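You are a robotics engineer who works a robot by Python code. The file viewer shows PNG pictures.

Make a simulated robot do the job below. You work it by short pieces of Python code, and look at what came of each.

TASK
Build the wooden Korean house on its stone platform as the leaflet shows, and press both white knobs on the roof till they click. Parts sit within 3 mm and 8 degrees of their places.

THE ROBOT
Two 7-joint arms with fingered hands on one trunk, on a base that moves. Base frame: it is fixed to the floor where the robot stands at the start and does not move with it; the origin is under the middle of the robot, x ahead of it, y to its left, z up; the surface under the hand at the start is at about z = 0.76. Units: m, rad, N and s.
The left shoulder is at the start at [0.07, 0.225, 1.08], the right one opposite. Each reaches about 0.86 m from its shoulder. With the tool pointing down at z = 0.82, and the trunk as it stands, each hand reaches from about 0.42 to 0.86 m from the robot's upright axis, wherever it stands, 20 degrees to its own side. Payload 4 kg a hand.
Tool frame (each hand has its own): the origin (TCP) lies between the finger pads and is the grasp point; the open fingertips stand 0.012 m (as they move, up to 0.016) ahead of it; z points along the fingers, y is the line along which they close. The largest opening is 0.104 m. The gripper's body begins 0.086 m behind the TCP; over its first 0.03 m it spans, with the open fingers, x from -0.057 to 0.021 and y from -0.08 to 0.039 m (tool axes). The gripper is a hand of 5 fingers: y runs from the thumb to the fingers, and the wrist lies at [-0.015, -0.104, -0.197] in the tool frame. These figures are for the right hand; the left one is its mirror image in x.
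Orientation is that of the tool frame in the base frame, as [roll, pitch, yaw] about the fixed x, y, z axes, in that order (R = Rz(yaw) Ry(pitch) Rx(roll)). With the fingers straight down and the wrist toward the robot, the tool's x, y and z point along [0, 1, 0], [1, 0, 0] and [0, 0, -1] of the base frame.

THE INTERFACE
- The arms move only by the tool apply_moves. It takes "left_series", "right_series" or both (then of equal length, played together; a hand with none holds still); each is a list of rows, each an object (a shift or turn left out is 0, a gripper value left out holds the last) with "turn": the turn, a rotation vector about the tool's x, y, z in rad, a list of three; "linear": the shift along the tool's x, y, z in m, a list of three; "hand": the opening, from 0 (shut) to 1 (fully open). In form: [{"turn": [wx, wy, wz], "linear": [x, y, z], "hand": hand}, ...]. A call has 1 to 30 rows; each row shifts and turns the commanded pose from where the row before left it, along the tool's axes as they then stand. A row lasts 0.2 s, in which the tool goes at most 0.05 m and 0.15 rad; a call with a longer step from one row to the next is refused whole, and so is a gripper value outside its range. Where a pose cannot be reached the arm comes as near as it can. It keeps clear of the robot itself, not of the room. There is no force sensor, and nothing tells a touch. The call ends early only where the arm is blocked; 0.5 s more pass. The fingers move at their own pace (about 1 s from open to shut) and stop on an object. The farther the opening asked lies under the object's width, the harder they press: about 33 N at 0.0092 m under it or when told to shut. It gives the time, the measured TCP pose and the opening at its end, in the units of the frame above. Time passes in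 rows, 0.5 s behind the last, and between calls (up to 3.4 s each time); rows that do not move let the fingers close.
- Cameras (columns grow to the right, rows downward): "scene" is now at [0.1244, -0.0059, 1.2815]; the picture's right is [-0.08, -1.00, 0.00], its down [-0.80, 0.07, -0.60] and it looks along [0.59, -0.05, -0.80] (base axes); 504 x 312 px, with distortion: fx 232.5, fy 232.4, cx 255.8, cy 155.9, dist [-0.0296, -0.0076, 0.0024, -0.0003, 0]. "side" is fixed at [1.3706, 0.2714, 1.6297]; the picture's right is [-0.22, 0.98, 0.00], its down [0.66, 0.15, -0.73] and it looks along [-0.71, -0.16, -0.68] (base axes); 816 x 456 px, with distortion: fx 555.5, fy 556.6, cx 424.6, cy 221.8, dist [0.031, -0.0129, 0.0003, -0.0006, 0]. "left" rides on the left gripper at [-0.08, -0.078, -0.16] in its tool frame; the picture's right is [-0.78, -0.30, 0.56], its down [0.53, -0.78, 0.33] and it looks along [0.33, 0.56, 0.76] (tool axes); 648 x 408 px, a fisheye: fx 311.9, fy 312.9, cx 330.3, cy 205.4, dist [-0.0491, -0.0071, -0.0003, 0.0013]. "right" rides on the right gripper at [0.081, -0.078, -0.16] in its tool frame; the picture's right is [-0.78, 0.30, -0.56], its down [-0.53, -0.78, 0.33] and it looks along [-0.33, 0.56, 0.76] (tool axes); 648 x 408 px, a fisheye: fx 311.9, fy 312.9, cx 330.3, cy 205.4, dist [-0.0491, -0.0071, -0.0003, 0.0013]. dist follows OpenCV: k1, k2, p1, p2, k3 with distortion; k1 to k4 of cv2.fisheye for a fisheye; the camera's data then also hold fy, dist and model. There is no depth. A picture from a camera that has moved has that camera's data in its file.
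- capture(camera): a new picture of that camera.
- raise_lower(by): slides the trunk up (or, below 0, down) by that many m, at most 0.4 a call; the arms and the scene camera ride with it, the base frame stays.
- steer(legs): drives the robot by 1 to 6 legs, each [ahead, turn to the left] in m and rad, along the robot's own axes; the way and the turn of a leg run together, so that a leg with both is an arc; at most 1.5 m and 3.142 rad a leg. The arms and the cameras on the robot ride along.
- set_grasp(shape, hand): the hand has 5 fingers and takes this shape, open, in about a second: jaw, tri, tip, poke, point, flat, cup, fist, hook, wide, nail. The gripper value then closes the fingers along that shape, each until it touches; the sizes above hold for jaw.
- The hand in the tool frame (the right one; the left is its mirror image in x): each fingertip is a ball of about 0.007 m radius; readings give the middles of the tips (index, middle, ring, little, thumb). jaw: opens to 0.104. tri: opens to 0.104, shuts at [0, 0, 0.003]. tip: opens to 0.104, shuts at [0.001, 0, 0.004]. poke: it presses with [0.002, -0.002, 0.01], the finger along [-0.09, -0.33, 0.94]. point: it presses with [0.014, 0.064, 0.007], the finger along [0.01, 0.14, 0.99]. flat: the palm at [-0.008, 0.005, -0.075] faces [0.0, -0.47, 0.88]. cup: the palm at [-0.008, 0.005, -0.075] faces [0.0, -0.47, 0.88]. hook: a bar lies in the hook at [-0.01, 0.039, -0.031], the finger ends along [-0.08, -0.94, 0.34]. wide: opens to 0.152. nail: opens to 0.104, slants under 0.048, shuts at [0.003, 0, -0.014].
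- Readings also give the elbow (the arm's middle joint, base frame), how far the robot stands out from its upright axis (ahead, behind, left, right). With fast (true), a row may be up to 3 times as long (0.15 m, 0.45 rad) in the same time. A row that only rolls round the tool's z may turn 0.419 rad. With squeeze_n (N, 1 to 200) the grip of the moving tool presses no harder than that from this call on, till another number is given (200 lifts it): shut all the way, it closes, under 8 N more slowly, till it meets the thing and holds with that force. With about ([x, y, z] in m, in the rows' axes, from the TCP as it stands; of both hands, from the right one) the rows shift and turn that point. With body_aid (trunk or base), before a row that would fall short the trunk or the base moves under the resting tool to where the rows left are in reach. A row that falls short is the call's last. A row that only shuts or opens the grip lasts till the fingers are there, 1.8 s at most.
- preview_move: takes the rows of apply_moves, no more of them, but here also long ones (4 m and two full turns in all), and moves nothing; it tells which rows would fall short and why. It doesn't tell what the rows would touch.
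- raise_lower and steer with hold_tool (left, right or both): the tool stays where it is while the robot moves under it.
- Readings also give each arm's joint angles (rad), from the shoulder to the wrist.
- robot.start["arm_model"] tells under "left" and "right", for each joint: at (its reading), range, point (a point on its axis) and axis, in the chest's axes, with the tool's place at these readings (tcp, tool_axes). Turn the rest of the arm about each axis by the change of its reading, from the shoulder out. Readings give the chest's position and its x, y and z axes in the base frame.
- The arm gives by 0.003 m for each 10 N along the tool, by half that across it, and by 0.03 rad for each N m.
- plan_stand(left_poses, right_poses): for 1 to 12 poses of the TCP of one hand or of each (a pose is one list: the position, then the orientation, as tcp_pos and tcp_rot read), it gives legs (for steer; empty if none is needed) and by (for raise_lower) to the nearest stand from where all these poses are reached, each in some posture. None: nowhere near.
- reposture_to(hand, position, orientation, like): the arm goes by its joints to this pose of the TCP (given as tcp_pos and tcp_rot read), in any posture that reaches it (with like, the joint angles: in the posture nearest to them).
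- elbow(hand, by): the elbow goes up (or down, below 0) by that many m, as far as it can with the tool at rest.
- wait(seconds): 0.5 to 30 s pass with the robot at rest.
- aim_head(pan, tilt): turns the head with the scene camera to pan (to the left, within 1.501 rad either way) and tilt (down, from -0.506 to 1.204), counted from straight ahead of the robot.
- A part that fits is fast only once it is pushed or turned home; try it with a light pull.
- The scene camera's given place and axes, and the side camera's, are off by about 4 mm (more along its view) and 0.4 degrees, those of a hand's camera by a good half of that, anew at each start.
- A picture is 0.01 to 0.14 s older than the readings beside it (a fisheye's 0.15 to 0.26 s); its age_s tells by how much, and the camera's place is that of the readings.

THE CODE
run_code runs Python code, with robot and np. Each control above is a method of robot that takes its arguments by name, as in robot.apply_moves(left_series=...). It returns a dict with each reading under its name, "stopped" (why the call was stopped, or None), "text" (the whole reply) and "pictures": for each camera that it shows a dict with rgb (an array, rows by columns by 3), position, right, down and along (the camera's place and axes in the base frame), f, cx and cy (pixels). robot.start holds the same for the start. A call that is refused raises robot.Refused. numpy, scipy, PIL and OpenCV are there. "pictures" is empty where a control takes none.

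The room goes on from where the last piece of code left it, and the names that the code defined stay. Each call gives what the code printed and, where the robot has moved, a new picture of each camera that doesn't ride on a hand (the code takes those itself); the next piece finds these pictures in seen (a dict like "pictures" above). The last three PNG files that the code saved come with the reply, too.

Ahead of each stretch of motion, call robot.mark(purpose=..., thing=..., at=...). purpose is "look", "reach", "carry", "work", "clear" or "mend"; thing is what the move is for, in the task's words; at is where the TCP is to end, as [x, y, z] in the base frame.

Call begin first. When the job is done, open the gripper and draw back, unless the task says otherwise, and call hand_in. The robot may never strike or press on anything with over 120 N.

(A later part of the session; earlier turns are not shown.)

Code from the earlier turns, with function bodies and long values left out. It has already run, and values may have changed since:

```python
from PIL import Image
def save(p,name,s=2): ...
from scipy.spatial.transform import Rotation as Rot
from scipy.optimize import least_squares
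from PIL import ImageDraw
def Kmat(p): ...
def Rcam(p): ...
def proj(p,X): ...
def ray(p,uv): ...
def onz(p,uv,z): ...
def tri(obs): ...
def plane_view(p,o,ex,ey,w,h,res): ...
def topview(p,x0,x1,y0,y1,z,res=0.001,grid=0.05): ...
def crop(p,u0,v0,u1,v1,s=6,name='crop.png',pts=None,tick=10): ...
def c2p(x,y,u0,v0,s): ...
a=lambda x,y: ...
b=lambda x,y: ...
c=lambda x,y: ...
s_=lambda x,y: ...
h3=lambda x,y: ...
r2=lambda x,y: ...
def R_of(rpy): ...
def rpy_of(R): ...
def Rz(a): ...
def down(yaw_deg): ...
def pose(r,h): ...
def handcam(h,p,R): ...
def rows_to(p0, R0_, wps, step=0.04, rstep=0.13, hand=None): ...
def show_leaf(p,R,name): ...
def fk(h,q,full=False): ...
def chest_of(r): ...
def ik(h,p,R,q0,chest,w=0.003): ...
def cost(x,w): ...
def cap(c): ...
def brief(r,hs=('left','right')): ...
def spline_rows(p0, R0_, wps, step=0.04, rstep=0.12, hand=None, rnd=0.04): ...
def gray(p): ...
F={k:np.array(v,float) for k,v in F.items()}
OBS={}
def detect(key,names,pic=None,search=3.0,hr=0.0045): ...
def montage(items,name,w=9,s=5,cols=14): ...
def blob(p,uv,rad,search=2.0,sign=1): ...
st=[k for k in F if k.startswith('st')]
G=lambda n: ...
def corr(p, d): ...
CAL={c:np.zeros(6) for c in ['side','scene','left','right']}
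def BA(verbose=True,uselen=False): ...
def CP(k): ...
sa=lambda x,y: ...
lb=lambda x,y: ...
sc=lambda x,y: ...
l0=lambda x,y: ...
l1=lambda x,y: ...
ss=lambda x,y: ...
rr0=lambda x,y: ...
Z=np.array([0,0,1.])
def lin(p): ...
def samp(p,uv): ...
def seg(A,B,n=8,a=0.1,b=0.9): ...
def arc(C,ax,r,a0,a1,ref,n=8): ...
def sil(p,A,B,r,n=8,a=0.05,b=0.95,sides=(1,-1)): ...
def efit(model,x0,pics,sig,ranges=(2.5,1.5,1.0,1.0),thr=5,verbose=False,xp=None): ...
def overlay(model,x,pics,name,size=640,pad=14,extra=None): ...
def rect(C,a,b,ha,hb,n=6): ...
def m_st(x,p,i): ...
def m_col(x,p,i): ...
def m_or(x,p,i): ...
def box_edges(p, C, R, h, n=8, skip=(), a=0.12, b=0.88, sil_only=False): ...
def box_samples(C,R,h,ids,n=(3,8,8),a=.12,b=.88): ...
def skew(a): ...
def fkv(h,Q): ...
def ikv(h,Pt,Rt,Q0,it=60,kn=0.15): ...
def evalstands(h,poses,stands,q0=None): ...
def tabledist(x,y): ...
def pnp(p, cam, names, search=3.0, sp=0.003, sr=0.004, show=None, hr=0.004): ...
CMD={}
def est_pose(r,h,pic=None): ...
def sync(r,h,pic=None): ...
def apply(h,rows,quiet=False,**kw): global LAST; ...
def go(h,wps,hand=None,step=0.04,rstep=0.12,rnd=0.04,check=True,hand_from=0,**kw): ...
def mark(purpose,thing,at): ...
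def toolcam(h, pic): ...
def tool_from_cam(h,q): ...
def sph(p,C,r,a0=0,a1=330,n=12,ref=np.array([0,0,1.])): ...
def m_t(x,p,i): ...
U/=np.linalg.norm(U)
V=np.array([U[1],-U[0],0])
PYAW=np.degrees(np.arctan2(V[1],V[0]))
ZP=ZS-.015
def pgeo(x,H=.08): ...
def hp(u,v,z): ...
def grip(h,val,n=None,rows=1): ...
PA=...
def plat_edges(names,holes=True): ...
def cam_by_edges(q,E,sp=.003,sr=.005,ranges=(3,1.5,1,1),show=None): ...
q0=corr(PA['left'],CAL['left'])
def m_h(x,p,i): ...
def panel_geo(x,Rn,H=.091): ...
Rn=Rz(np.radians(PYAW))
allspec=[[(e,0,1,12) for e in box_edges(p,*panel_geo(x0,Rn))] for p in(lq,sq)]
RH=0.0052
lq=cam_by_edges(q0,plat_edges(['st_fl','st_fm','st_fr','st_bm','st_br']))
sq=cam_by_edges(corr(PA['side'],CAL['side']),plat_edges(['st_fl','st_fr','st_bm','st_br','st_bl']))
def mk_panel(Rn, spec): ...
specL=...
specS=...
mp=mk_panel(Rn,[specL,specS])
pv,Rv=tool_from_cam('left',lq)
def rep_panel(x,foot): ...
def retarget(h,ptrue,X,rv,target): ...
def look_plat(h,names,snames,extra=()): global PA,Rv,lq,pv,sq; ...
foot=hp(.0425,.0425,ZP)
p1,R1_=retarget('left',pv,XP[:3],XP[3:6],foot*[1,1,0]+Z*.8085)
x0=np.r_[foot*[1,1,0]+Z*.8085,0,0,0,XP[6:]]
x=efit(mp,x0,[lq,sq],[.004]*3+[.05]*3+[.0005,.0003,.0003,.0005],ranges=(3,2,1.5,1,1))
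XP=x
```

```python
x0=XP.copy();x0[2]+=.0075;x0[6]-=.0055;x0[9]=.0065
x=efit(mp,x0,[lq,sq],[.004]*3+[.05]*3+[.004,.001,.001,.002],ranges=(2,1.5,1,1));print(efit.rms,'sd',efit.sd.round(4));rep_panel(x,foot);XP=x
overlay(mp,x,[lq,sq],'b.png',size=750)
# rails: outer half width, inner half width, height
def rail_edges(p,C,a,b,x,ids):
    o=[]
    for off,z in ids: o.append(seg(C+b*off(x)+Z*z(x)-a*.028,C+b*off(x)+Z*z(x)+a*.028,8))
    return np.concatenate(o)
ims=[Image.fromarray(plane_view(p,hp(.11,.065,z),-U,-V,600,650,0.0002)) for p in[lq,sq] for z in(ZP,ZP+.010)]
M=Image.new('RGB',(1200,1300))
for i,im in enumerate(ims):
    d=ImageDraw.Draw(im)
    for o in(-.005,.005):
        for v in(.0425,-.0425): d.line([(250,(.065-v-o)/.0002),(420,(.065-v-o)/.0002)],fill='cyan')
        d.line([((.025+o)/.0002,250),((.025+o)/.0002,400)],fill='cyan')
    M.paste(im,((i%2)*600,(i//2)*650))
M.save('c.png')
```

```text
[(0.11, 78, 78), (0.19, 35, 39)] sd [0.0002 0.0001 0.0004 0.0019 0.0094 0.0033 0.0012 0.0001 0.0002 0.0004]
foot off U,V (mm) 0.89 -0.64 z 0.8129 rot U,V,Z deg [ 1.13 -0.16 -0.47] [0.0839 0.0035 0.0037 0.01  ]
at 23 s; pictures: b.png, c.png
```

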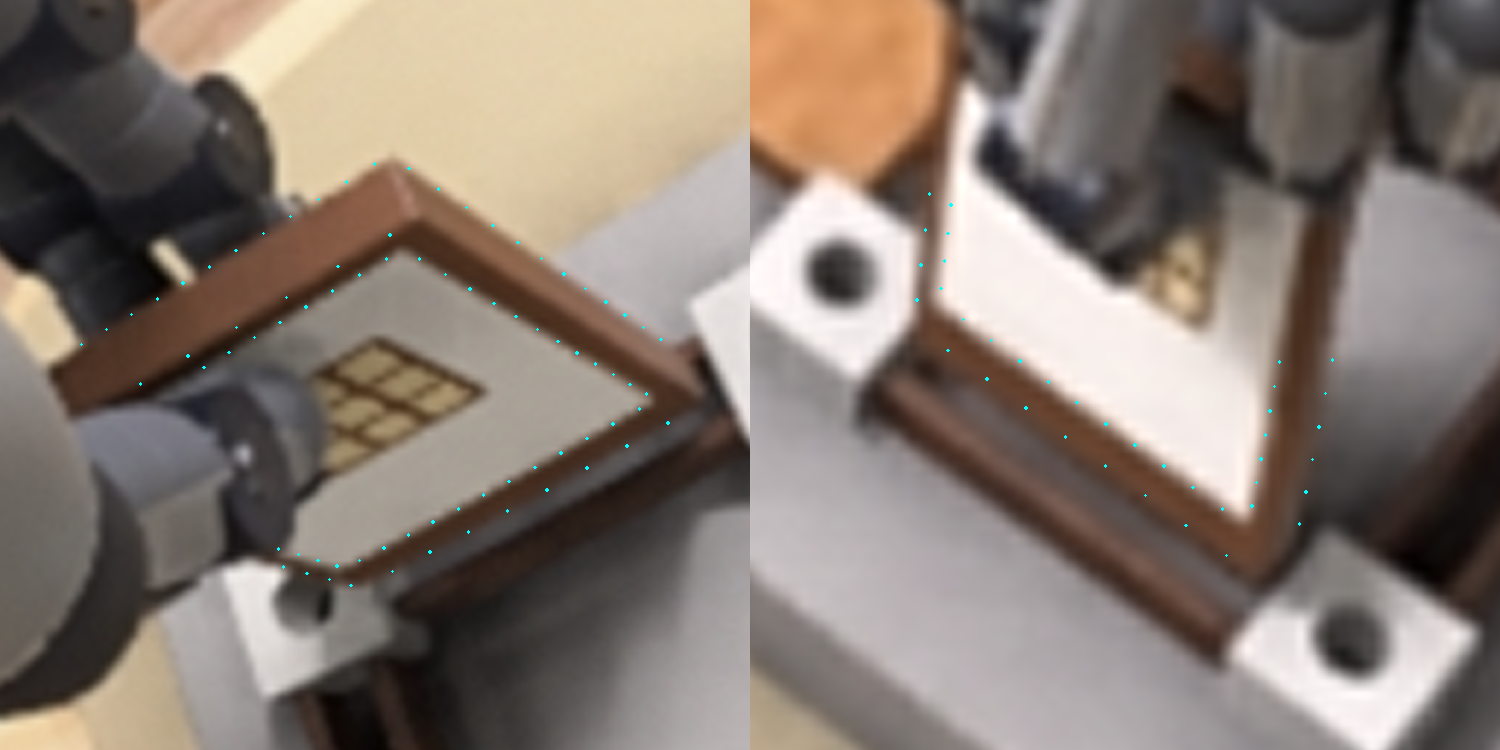

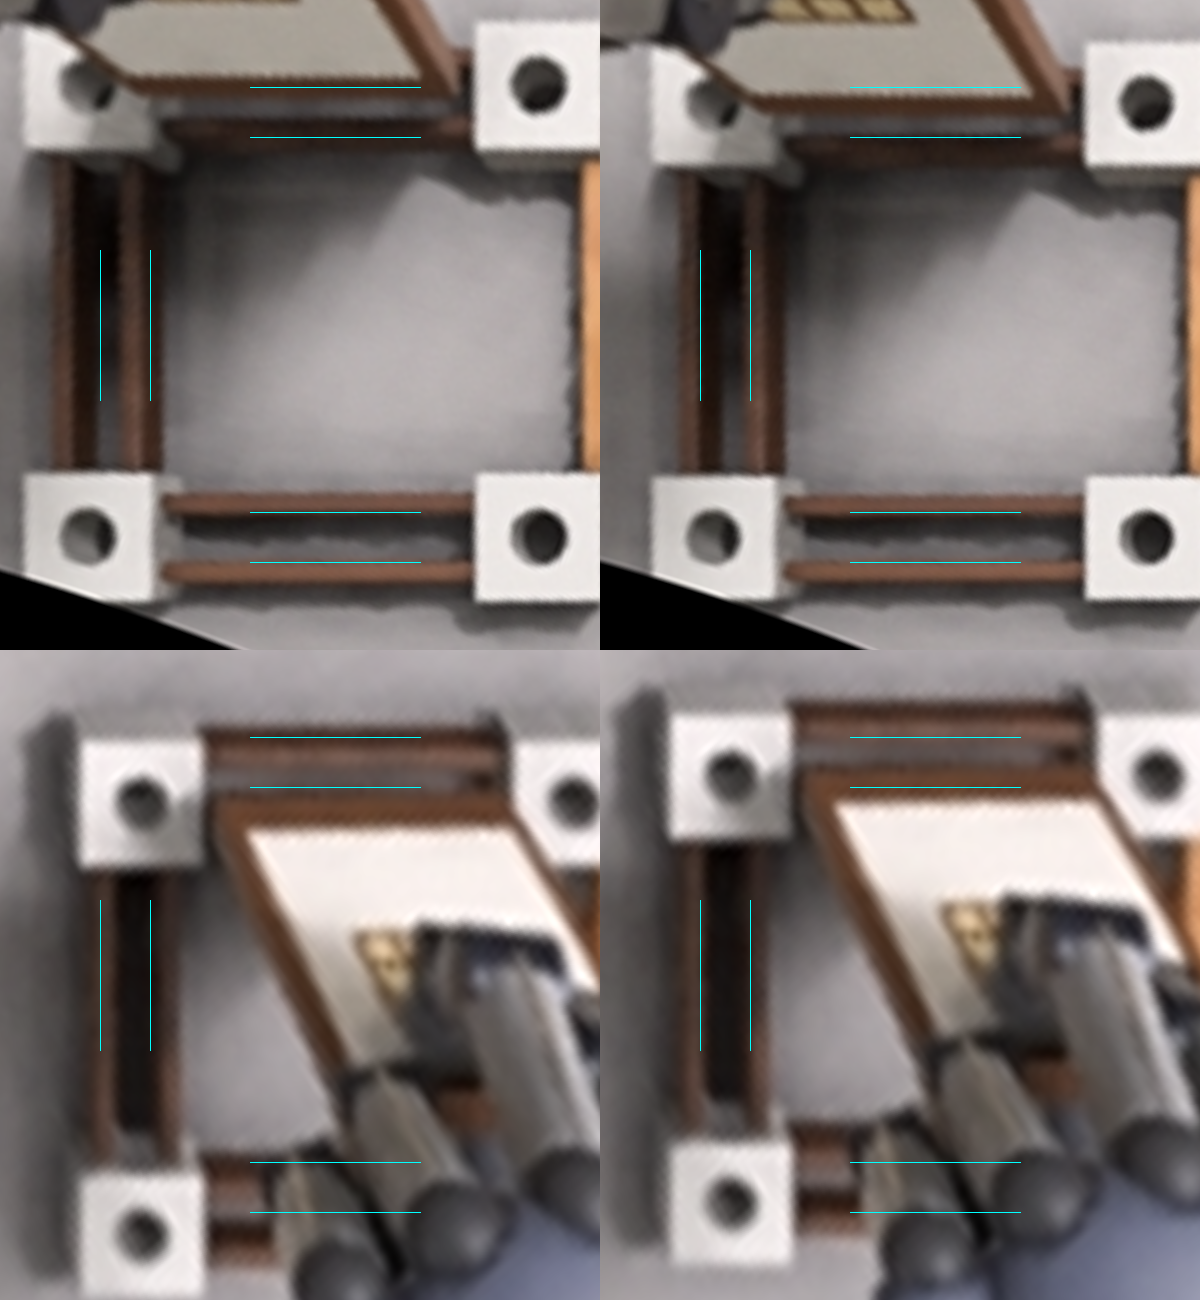

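```python
x0=XP.copy();x0[6]=.091;x0[3:6]=0
x=efit(mp,x0,[lq,sq],[.004]*3+[.05]*3+[.0002,.001,.001,.002],ranges=(2,1.5,1,1));print(efit.rms,'sd',efit.sd.round(4));rep_panel(x,foot);XP=x
d=XP[:3]-foot
assert abs(d@U)<.002 and abs(d@V)<.0015
rv=np.array([0,0,XP[5]])
p1,R1_=retarget('left',pv,XP[:3],rv,foot*[1,1,0]+Z*.809)
p2=p1+Z*(ZP-.0005-.809)
rows=spline_rows(*CMD['left'],[(p1,R1_)],step=.005,rnd=0)+spline_rows(p1,R1_,[(p2,R1_)],step=.004,rnd=0)
r=apply('left',rows)
look_plat('left',['st_fl','st_fm','st_fr','st_bm','st_br'],['st_fl','st_fr','st_bm','st_br','st_bl'])
specL2=[s for s in specL if s[0]!=(1,-1,-1)];specS2=[s for s in specS if s[0]!=(1,1,-1)]
mp2=mk_panel(Rn,[specL2,specS2])
x=efit(mp2,np.r_[foot,0,0,0,XP[6:]],[lq,sq],[.004]*3+[.05]*3+[.0002,.0002,.0002,.0002],ranges=(3,2,1.5,1,1));print(efit.rms);rep_panel(x,foot)
overlay(mp2,x,[lq,sq],'b.png',size=750)
```

```text
[(0.1, 65, 78), (0.27, 38, 39)] sd [0.0001 0.0001 0.0003 0.0018 0.0038 0.0032 0.0002 0.0001 0.0004 0.0003]
foot off U,V (mm) 1.11 -0.29 z 0.8119 rot U,V,Z deg [-0.3   0.59 -0.19] [0.091  0.0035 0.0027 0.011 ]
t 24.3 cmd [0.8751 0.2834 0.8726] dev(mm) [2.1 3.2 8.7] rot(mrad) [-4. -4. -0.] open 0.0035 stopped None q [0.43, 0.76, 0.45, 0.8, 0.94, -1.07, -0.9]
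left cam shift [-0.1 -1.   0.3] turn [ 0.8 -0.3  0.2] [(0.1, 130, 140)]
side cam shift [ 1.  -0.9 -0.5] turn [ 0.7  0.9 -0.1] [(0.1, 139, 140)]
tcp [0.877  0.2849 0.8804] minus cmd (mm) [1.9 1.5 7.8] [-2.6 -4.5 -1. ]
[(0.12, 52, 70), (0.2, 28, 31)]
foot off U,V (mm) -4.86 0.98 z 0.7873 rot U,V,Z deg [ 0.32 -6.35 -2.01] [0.091  0.0034 0.0027 0.011 ]
at 24 s; pictures: scene, side, b.png
```

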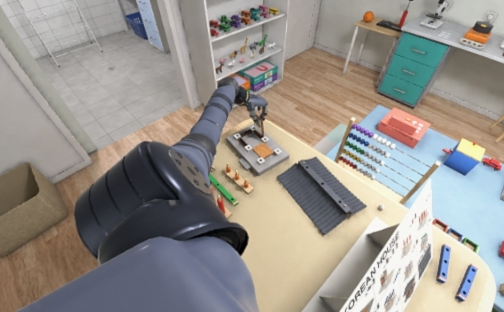

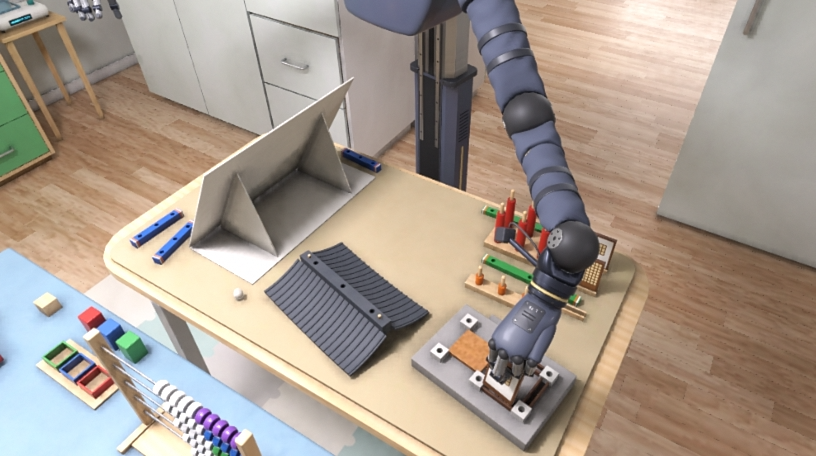

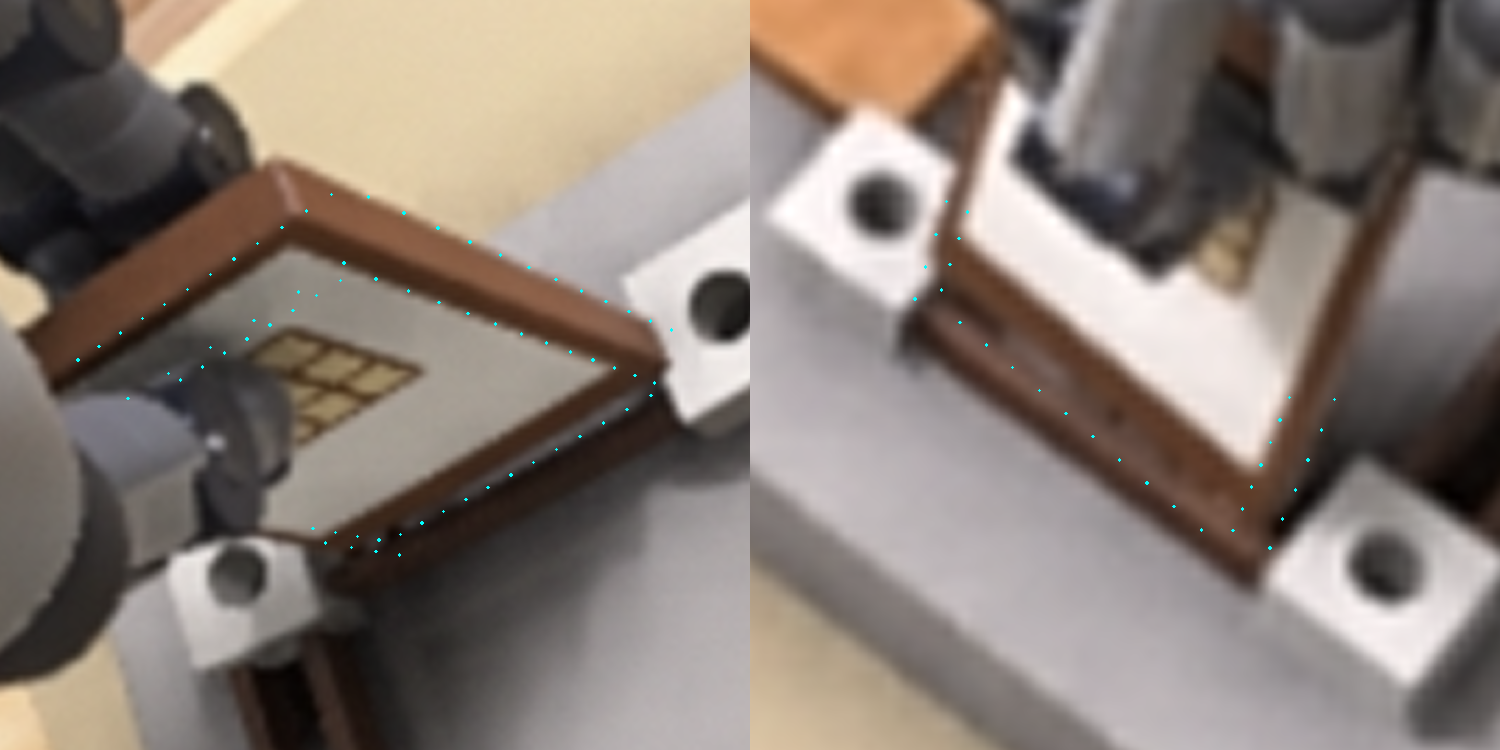

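```python
crop(lq,310,215,460,335,s=9,name='a.png')
crop(sq,465,355,535,425,s=14,name='b.png',tick=5)
print(LAST['left_fingertips'])
```

```text
[[-0.0083, 0.0053, 0.0037], [0.0081, 0.0051, 0.0034], [0.0249, -0.004, -0.0657], [0.0367, -0.0048, -0.0704], [0.0007, -0.011, 0.0015]]
at 24 s; pictures: a.png, b.png
```

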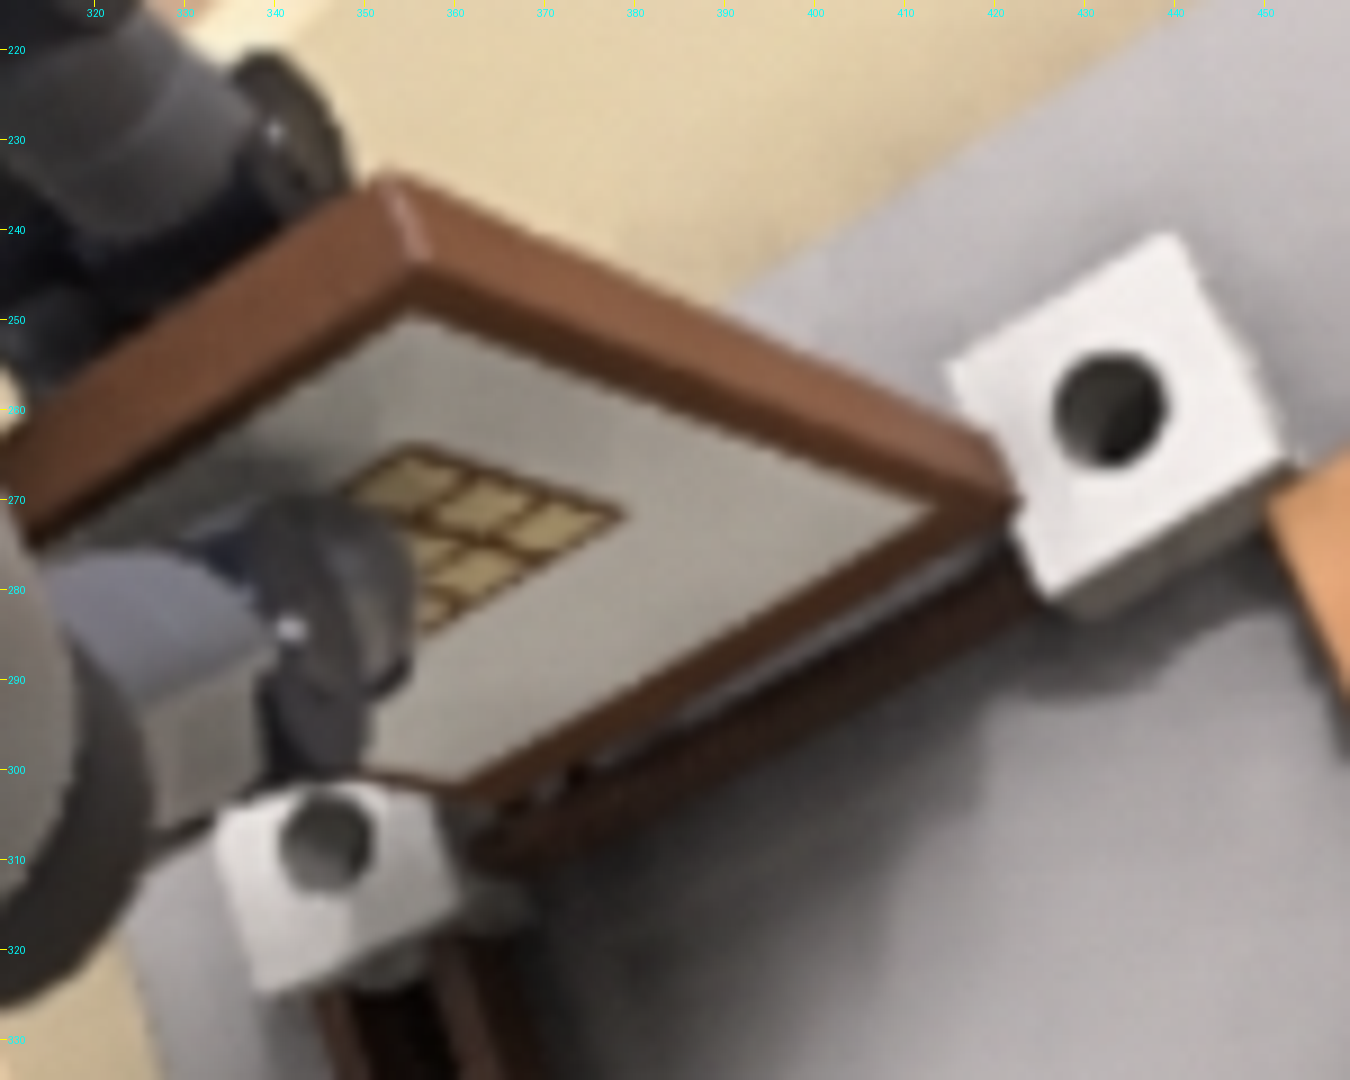

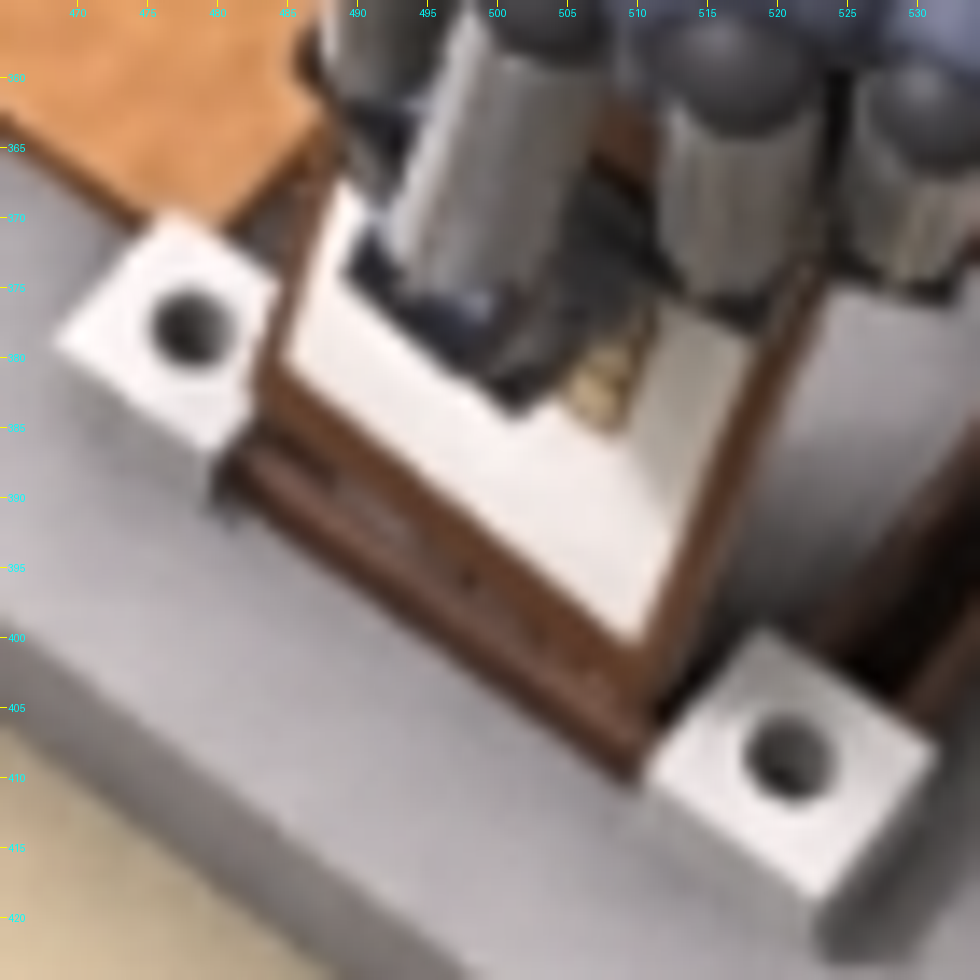

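```python
def panel_from_clicks(clicks,x0,Rn):
    def res(y):
        x=np.r_[y,x0[6:]];C,R,h=panel_geo(x,Rn);o=[]
        for p,uv,face,sy,sz,inner in clicks:
            yy=sy*(h[1]-(x[7] if inner else 0));zz=(h[2]-(x[8] if inner else 0)) if sz>0 else -h[2]+(x[9] if inner else 0)
            o.append(proj(p,C+R@np.array([face*h[0],yy,zz]))-np.array(uv))
        return np.concatenate(o)
    s=least_squares(res,x0[:6],x_scale=.001);print('click res',s.fun.round(1));return np.r_[s.x,x0[6:]]
A=lambda x,y:c2p(x,y,310,215,9);B=lambda x,y:c2p(x,y,465,355,14)
cl=[(lq,A(412,315),-1,-1,1,1),(lq,A(937,508),-1,-1,-1,1),(lq,A(462,787),-1,1,-1,1),(lq,A(385,168),1,-1,1,0),(sq,B(283,363),1,-1,-1,1),(sq,B(637,646),1,1,-1,1)]
x0=panel_from_clicks(cl,np.r_[foot+Z*.01,0,0,0,.091,.0035,.0035,.010],Rn);rep_panel(x0,foot)
x=efit(mp,x0,[lq,sq],[.002]*3+[.03]*3+[.002,.0005,.0005,.002],ranges=(1.5,1,1));print(efit.rms,efit.sd.round(4));rep_panel(x,foot);XP=x
C,R,h=panel_geo(x,Rn)
for sy in(-1,1):
    c=C+R@[0,sy*h[1],-h[2]]-hp(0,0,0);print('corner u,v,z',round(c@U,4),round(c@V,4),round(c[2],4))
print('top centre in tool',Rv.T@(C+R[:,2]*h[2]-pv))
overlay(mp,x,[lq,sq],'b.png',size=750)
```

```text
click res [ 0.2  0.4  0.   0.2  0.  -0.1 -0.2 -0.4 -0.1  0.2  0.  -0.2]
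foot off U,V (mm) -3.07 0.09 z 0.8071 rot U,V,Z deg [-2.38 -4.27 -0.05] [0.091  0.0035 0.0035 0.01  ]
[(0.1, 76, 78), (0.1, 37, 39)] [0.0001 0.0001 0.0003 0.002  0.0066 0.0029 0.0008 0.0001 0.0002 0.0003]
foot off U,V (mm) -3.17 0.06 z 0.8063 rot U,V,Z deg [-0.92 -5.25 -0.98] [0.0888 0.0033 0.0033 0.0111]
corner u,v,z 0.0105 0.042 0.8089
corner u,v,z 0.0682 0.0431 0.8036
top centre in tool [ 0.00529102 -0.00161565 -0.01439946]
at 24 s; pictures: b.png
```

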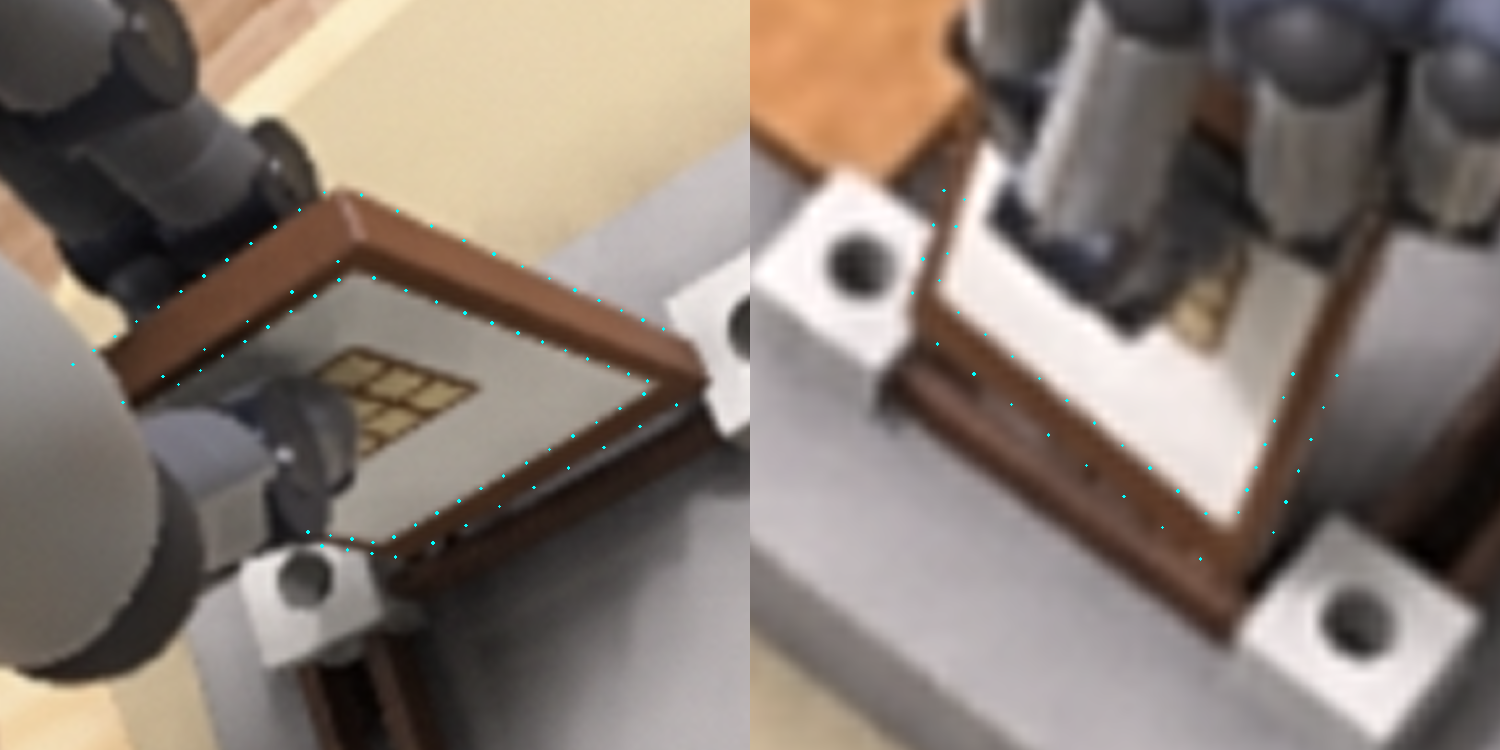

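```python
mark('mend','window wall panel',hp(.0425,.0425,.87))
p0,Rc=CMD['left']
p1=p0+Z*.0072;p2=p1+U*.0035
# level about the low (left) corner
Xl=hp(.0682+.0035,.0431,.8025);pt=pv+U*.0035+Z*.0005
Rl_=Rot.from_rotvec(V*np.radians(4.6)+Z*np.radians(.6)).as_matrix()
p3=p2+(Rl_@(pt-Xl)+Xl-pt)+Z*.001;R3=Rl_@Rc
rows=spline_rows(p0,Rc,[(p1,Rc)],step=.004,rnd=0)+spline_rows(p1,Rc,[(p2,Rc)],step=.002,rnd=0)+spline_rows(p2,Rc,[(p3,R3)],step=.003,rstep=.03,rnd=0)
r=apply('left',rows)
Tin=(Rv.T@(XP[:3]-pv),Rv.T@Rot.from_rotvec(XP[3:6]).as_matrix()@Rn)
look_plat('left',['st_fl','st_fm','st_fr','st_bm','st_br'],['st_fl','st_fr','st_bm','st_br','st_bl'])
def panel_pred(): return np.r_[pv+Rv@Tin[0],Rot.from_matrix(Rv@Tin[1]@Rn.T).as_rotvec(),XP[6:]]
x0=panel_pred();rep_panel(x0,foot)
x=efit(mp,x0,[lq,sq],[.002]*3+[.03]*3+[.002,.0005,.0005,.002],ranges=(2.5,1.5,1,1));print(efit.rms,efit.sd.round(4));rep_panel(x,foot);XP=x
overlay(mp,x,[lq,sq],'b.png',size=750)
```

```text
t 26.2 cmd [0.8741 0.2809 0.8784] dev(mm) [ 0.8 -0.2  5.2] rot(mrad) [-5.  4.  5.] open 0.0037 stopped None q [0.35, 0.74, 0.45, 0.94, 0.87, -1.04, -0.81]
left cam shift [ 0.5  0.6 -0.1] turn [ 0.  -1.4 -1.2] [(0.1, 134, 140)]
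side cam shift [ 0.7 -1.7 -0.7] turn [ 1.4  0.7 -0.9] [(0.1, 137, 140)]
tcp [0.8757 0.2805 0.8823] minus cmd (mm) [ 1.6 -0.3  3.8] [-5.6  1.9  4. ]
foot off U,V (mm) -2.11 0.63 z 0.8081 rot U,V,Z deg [-0.67 -0.97 -0.1 ] [0.0888 0.0033 0.0033 0.0111]
[(0.1, 76, 78), (0.1, 39, 39)] [0.0001 0.0001 0.0003 0.0021 0.0069 0.0027 0.0008 0.0001 0.0002 0.0003]
foot off U,V (mm) -3.99 -0.04 z 0.8078 rot U,V,Z deg [ 0.16 -1.96  0.36] [0.0884 0.0034 0.0033 0.0113]
at 26 s; pictures: scene, side, b.png
```

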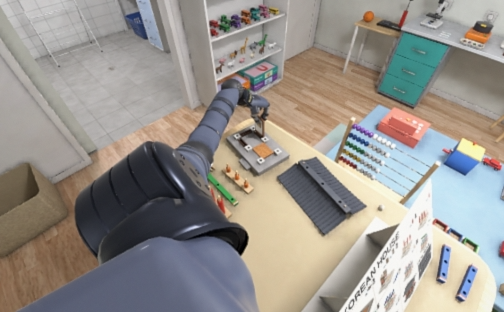

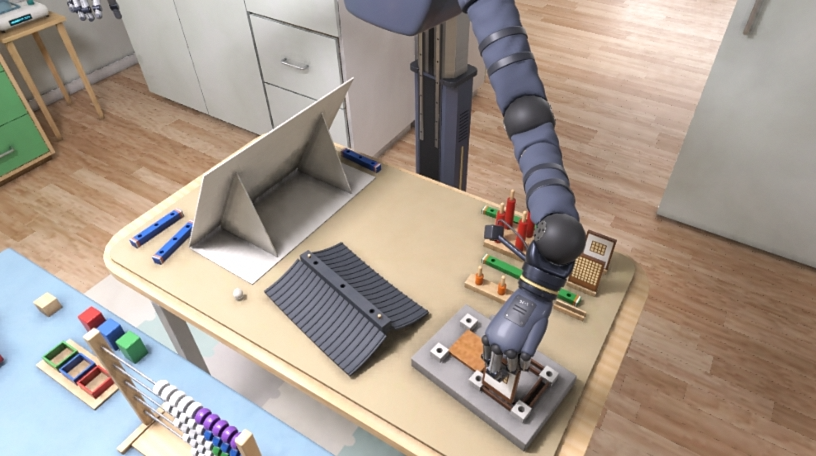

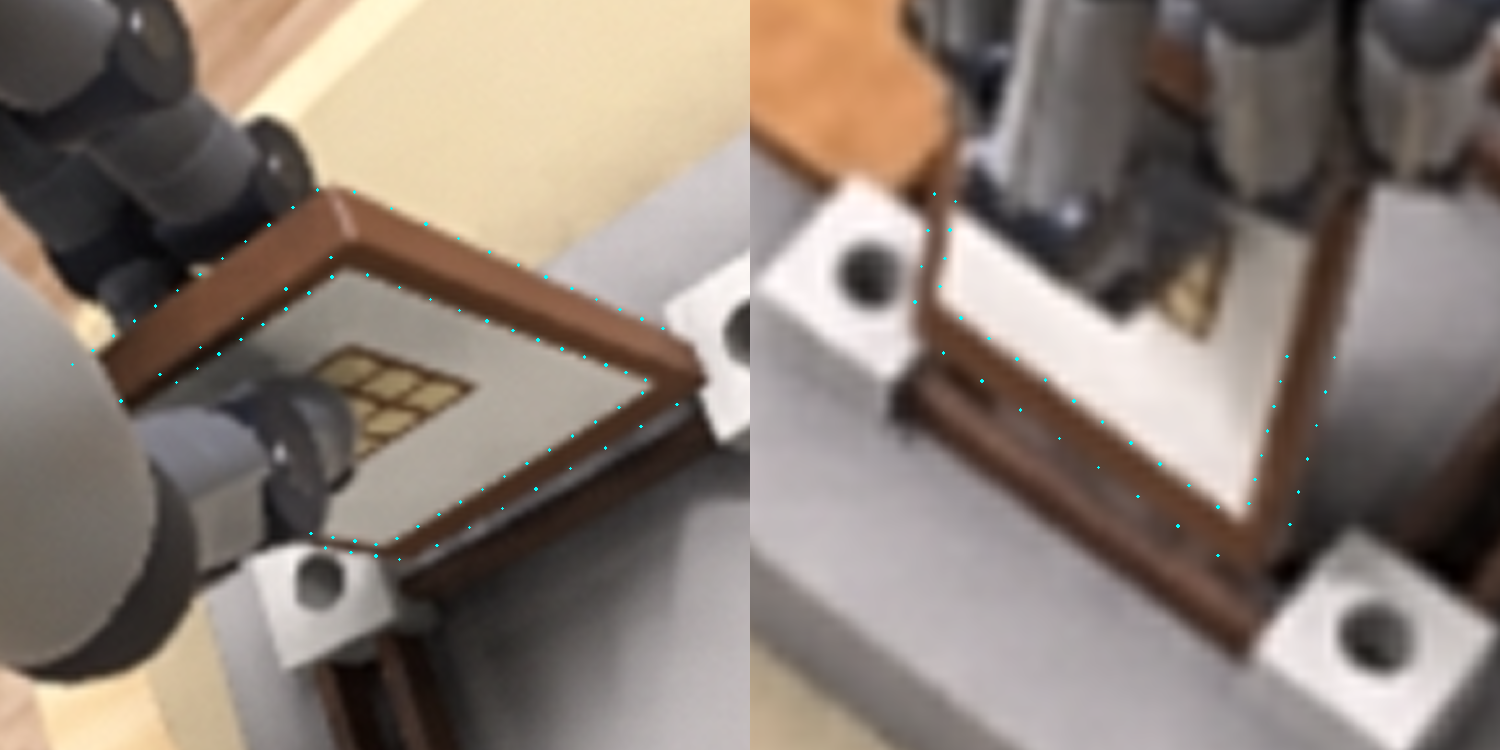

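```python
Tin=(Rv.T@(XP[:3]-pv),Rv.T@Rot.from_rotvec(XP[3:6]).as_matrix()@Rn)
p0,Rc=CMD['left']
p3,R3=retarget('left',pv,XP[:3],V*np.radians(-1.5)+Z*XP[5]*.5,XP[:3]+U*.0035+Z*.005)
p1=p0+Z*.007;p2=p3+Z*.0035
rows=spline_rows(p0,Rc,[(p1,Rc)],step=.004,rnd=0)+spline_rows(p1,Rc,[(p2,R3)],step=.003,rnd=0)+spline_rows(p2,R3,[(p3,R3)],step=.002,rnd=0)
r=apply('left',rows)
LN=['st_fl','st_fm','st_fr','st_bm','st_br'];SN=['st_fl','st_fr','st_bm','st_br','st_bl']
def meas_panel(model=None,show=True):
    global XP,Tin
    look_plat('left',LN,SN)
    x0=panel_pred();print('pred',end=' ');rep_panel(x0,foot)
    x=efit(model or mp,x0,[lq,sq],[.002]*3+[.03]*3+[.0005,.0002,.0002,.0005],ranges=(2.5,1.5,1,1));print(efit.rms,end=' ');rep_panel(x,foot);XP=x
    Tin=(Rv.T@(XP[:3]-pv),Rv.T@Rot.from_rotvec(XP[3:6]).as_matrix()@Rn)
    if show: overlay(model or mp,x,[lq,sq],'b.png',size=750)
meas_panel()
```

```text
t 27.7 cmd [0.8748 0.2822 0.8834] dev(mm) [ 0.6 -0.5  3.6] rot(mrad) [-4.  8. -3.] open 0.0033 stopped None q [0.34, 0.74, 0.44, 0.96, 0.86, -1.04, -0.81]
left cam shift [ 0.5 -1.4  0. ] turn [ 1.4 -1.6 -1.8] [(0.1, 135, 140)]
side cam shift [ 1.2 -1.8 -1.5] turn [ 1.6  1.4 -0.8] [(0.1, 139, 140)]
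tcp [0.8765 0.2821 0.8866] minus cmd (mm) [ 1.7 -0.2  3.2] [-2.4  5.5 -3. ]
pred foot off U,V (mm) -0.2 -0.38 z 0.8122 rot U,V,Z deg [ 0.43 -0.39 -0.22] [0.0884 0.0034 0.0033 0.0113]
[(0.1, 76, 78), (0.1, 39, 39)] foot off U,V (mm) 0.59 0.79 z 0.8112 rot U,V,Z deg [-0.32  0.18  0.71] [0.0883 0.0033 0.0033 0.0113]
at 28 s; pictures: scene, side, b.png
```

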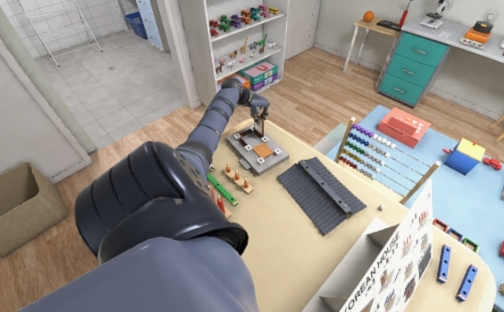

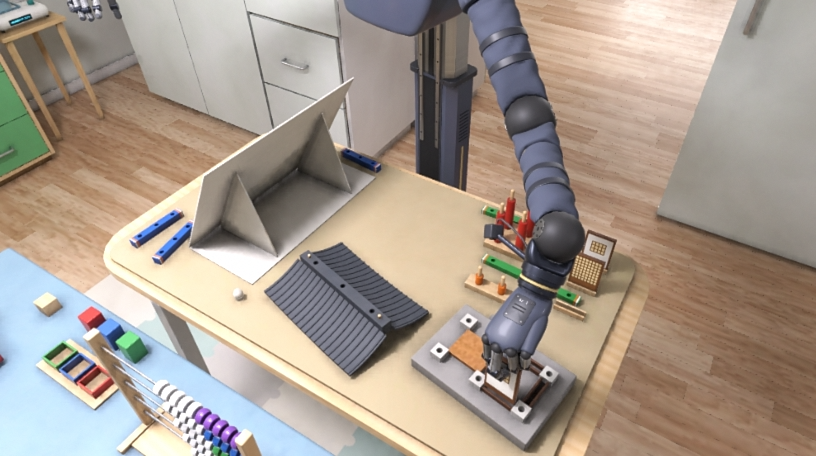

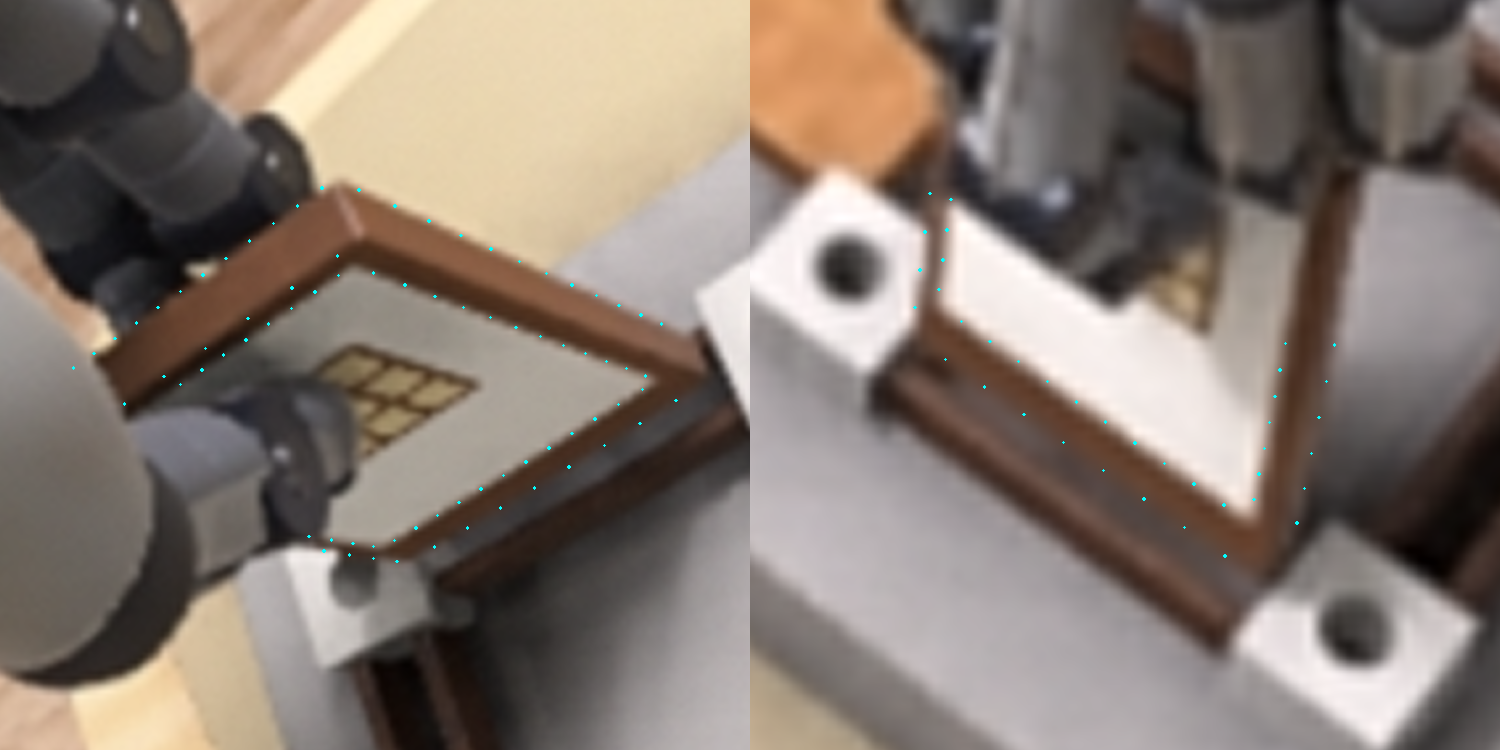

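```python
def plat_check(pic=None):
    pic=pic or cap('side');o={}
    for n in st:
        if n in OBS['S']:
            c,con=blob(pic,OBS['S'][n],0.004*555/1.0,1.5)
            if c is not None: o[n]=(c-OBS['S'][n]).round(2).tolist()
    return o
print(plat_check(PA['side']))
p0,Rc=CMD['left']
p1=p0-Z*.005-V*.0005
r=apply('left',spline_rows(p0,Rc,[(p1,Rc)],step=.002,rnd=0))
meas_panel()
```

```text
{'st_fl': [-0.12, -0.1], 'st_fm': [-2.72, 5.46], 'st_fr': [-0.25, -0.15], 'st_bl': [-0.22, -0.27], 'st_bm': [-0.23, -0.15], 'st_br': [-0.23, -0.16]}
t 28.6 cmd [0.8744 0.2825 0.8784] dev(mm) [ 0.5 -0.5  3.1] rot(mrad) [-4.  6. -3.] open 0.0033 stopped None q [0.34, 0.74, 0.44, 0.95, 0.87, -1.03, -0.82]
left cam shift [ 0.4 -0.4 -1.4] turn [ 1.7 -1.4 -1.3] [(0.1, 135, 140)]
side cam shift [ 0.7 -1.3 -1.3] turn [ 1.   1.1 -0.8] [(0.1, 138, 140)]
tcp [0.8756 0.2819 0.8804] minus cmd (mm) [ 1.2 -0.6  2. ] [-1.9  4.8 -2.6]
pred foot off U,V (mm) 0.1 0.11 z 0.805 rot U,V,Z deg [-0.34  0.22  0.73] [0.0883 0.0033 0.0033 0.0113]
[(0.1, 76, 78), (0.14, 37, 39)] foot off U,V (mm) -0.68 -0.03 z 0.806 rot U,V,Z deg [-0.56 -0.11  0.47] [0.0881 0.0033 0.0033 0.0109]
at 29 s; pictures: scene, side, b.png
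```

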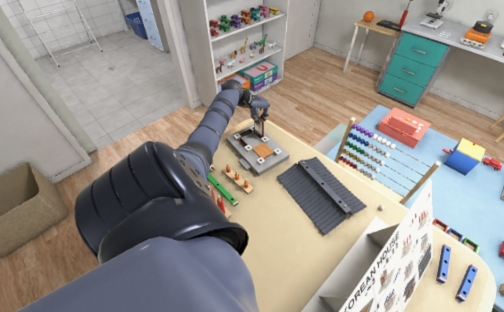

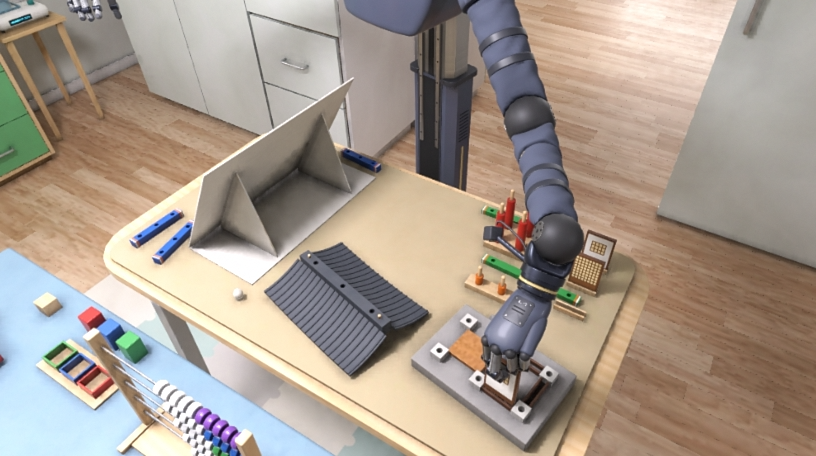

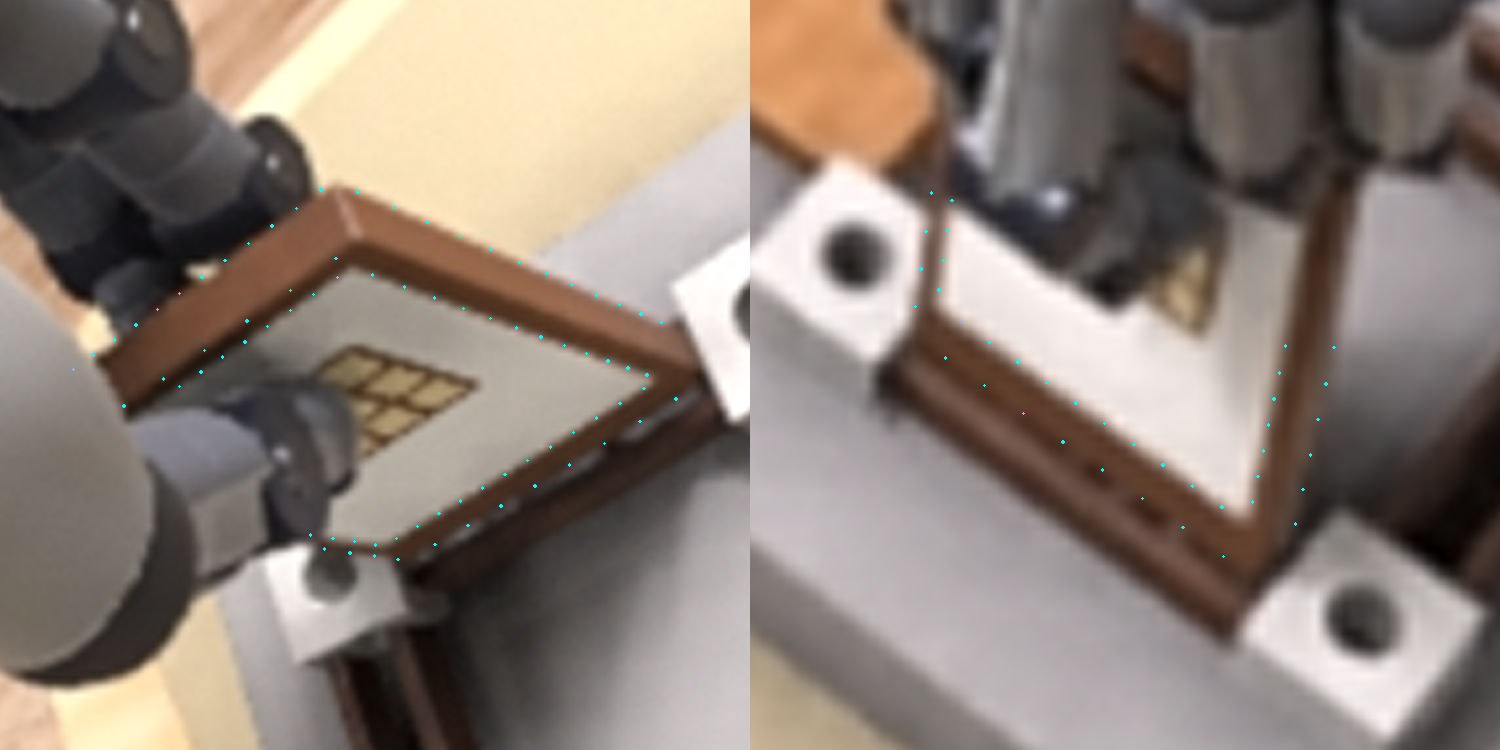

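```python
def still_check(pic,names=('rf_m','rf_r','rf_l','g1r','b1m','b2m','st_fr','st_br','st_bl','st_fl')):
    o={}
    for n in names:
        c,con=blob(pic,OBS['S'][n],0.004*555/1.05,1.5)
        if c is not None: o[n]=(c-OBS['S'][n]).round(2).tolist()
    return o
print(still_check(PA['side']))
p0,Rc=CMD['left']
p1=p0-Z*.0135+U*.0007
r=apply('left',spline_rows(p0,Rc,[(p1,Rc)],step=.003,rnd=0))
meas_panel(mp2)
```

```text
{'rf_m': [-0.22, -0.07], 'rf_r': [-0.14, -0.12], 'rf_l': [-0.17, -0.07], 'g1r': [-0.19, -0.03], 'b1m': [-0.0, 0.02], 'b2m': [0.07, 0.12], 'st_fr': [-0.26, -0.13], 'st_br': [-0.26, -0.06], 'st_bl': [-0.29, -0.14], 'st_fl': [-0.11, -0.03]}
t 30.7 cmd [0.8747 0.2831 0.8649] dev(mm) [ 0.8 -0.5  5.4] rot(mrad) [-3.  4. -4.] open 0.0036 stopped None q [0.35, 0.73, 0.44, 0.91, 0.87, -1.0, -0.85]
left cam shift [-0.  -0.2 -0.5] turn [ 0.9 -0.8 -1.8] [(0.1, 134, 140)]
side cam shift [ 0.7 -1.3 -0.6] turn [ 1.2  0.8 -0.5] [(0.1, 138, 140)]
tcp [0.8758 0.2829 0.8693] minus cmd (mm) [ 1.1 -0.2  4.4] [-3.   3.9 -2.7]
pred foot off U,V (mm) 0.23 -0.24 z 0.7949 rot U,V,Z deg [-0.63 -0.14  0.46] [0.0881 0.0033 0.0033 0.0109]
[(0.1, 67, 70), (0.09, 29, 31)] foot off U,V (mm) -0.46 -0.79 z 0.7948 rot U,V,Z deg [ 0.26 -0.97 -0.33] [0.0879 0.0033 0.0033 0.0111]
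at 31 s; pictures: scene, side, b.png
```

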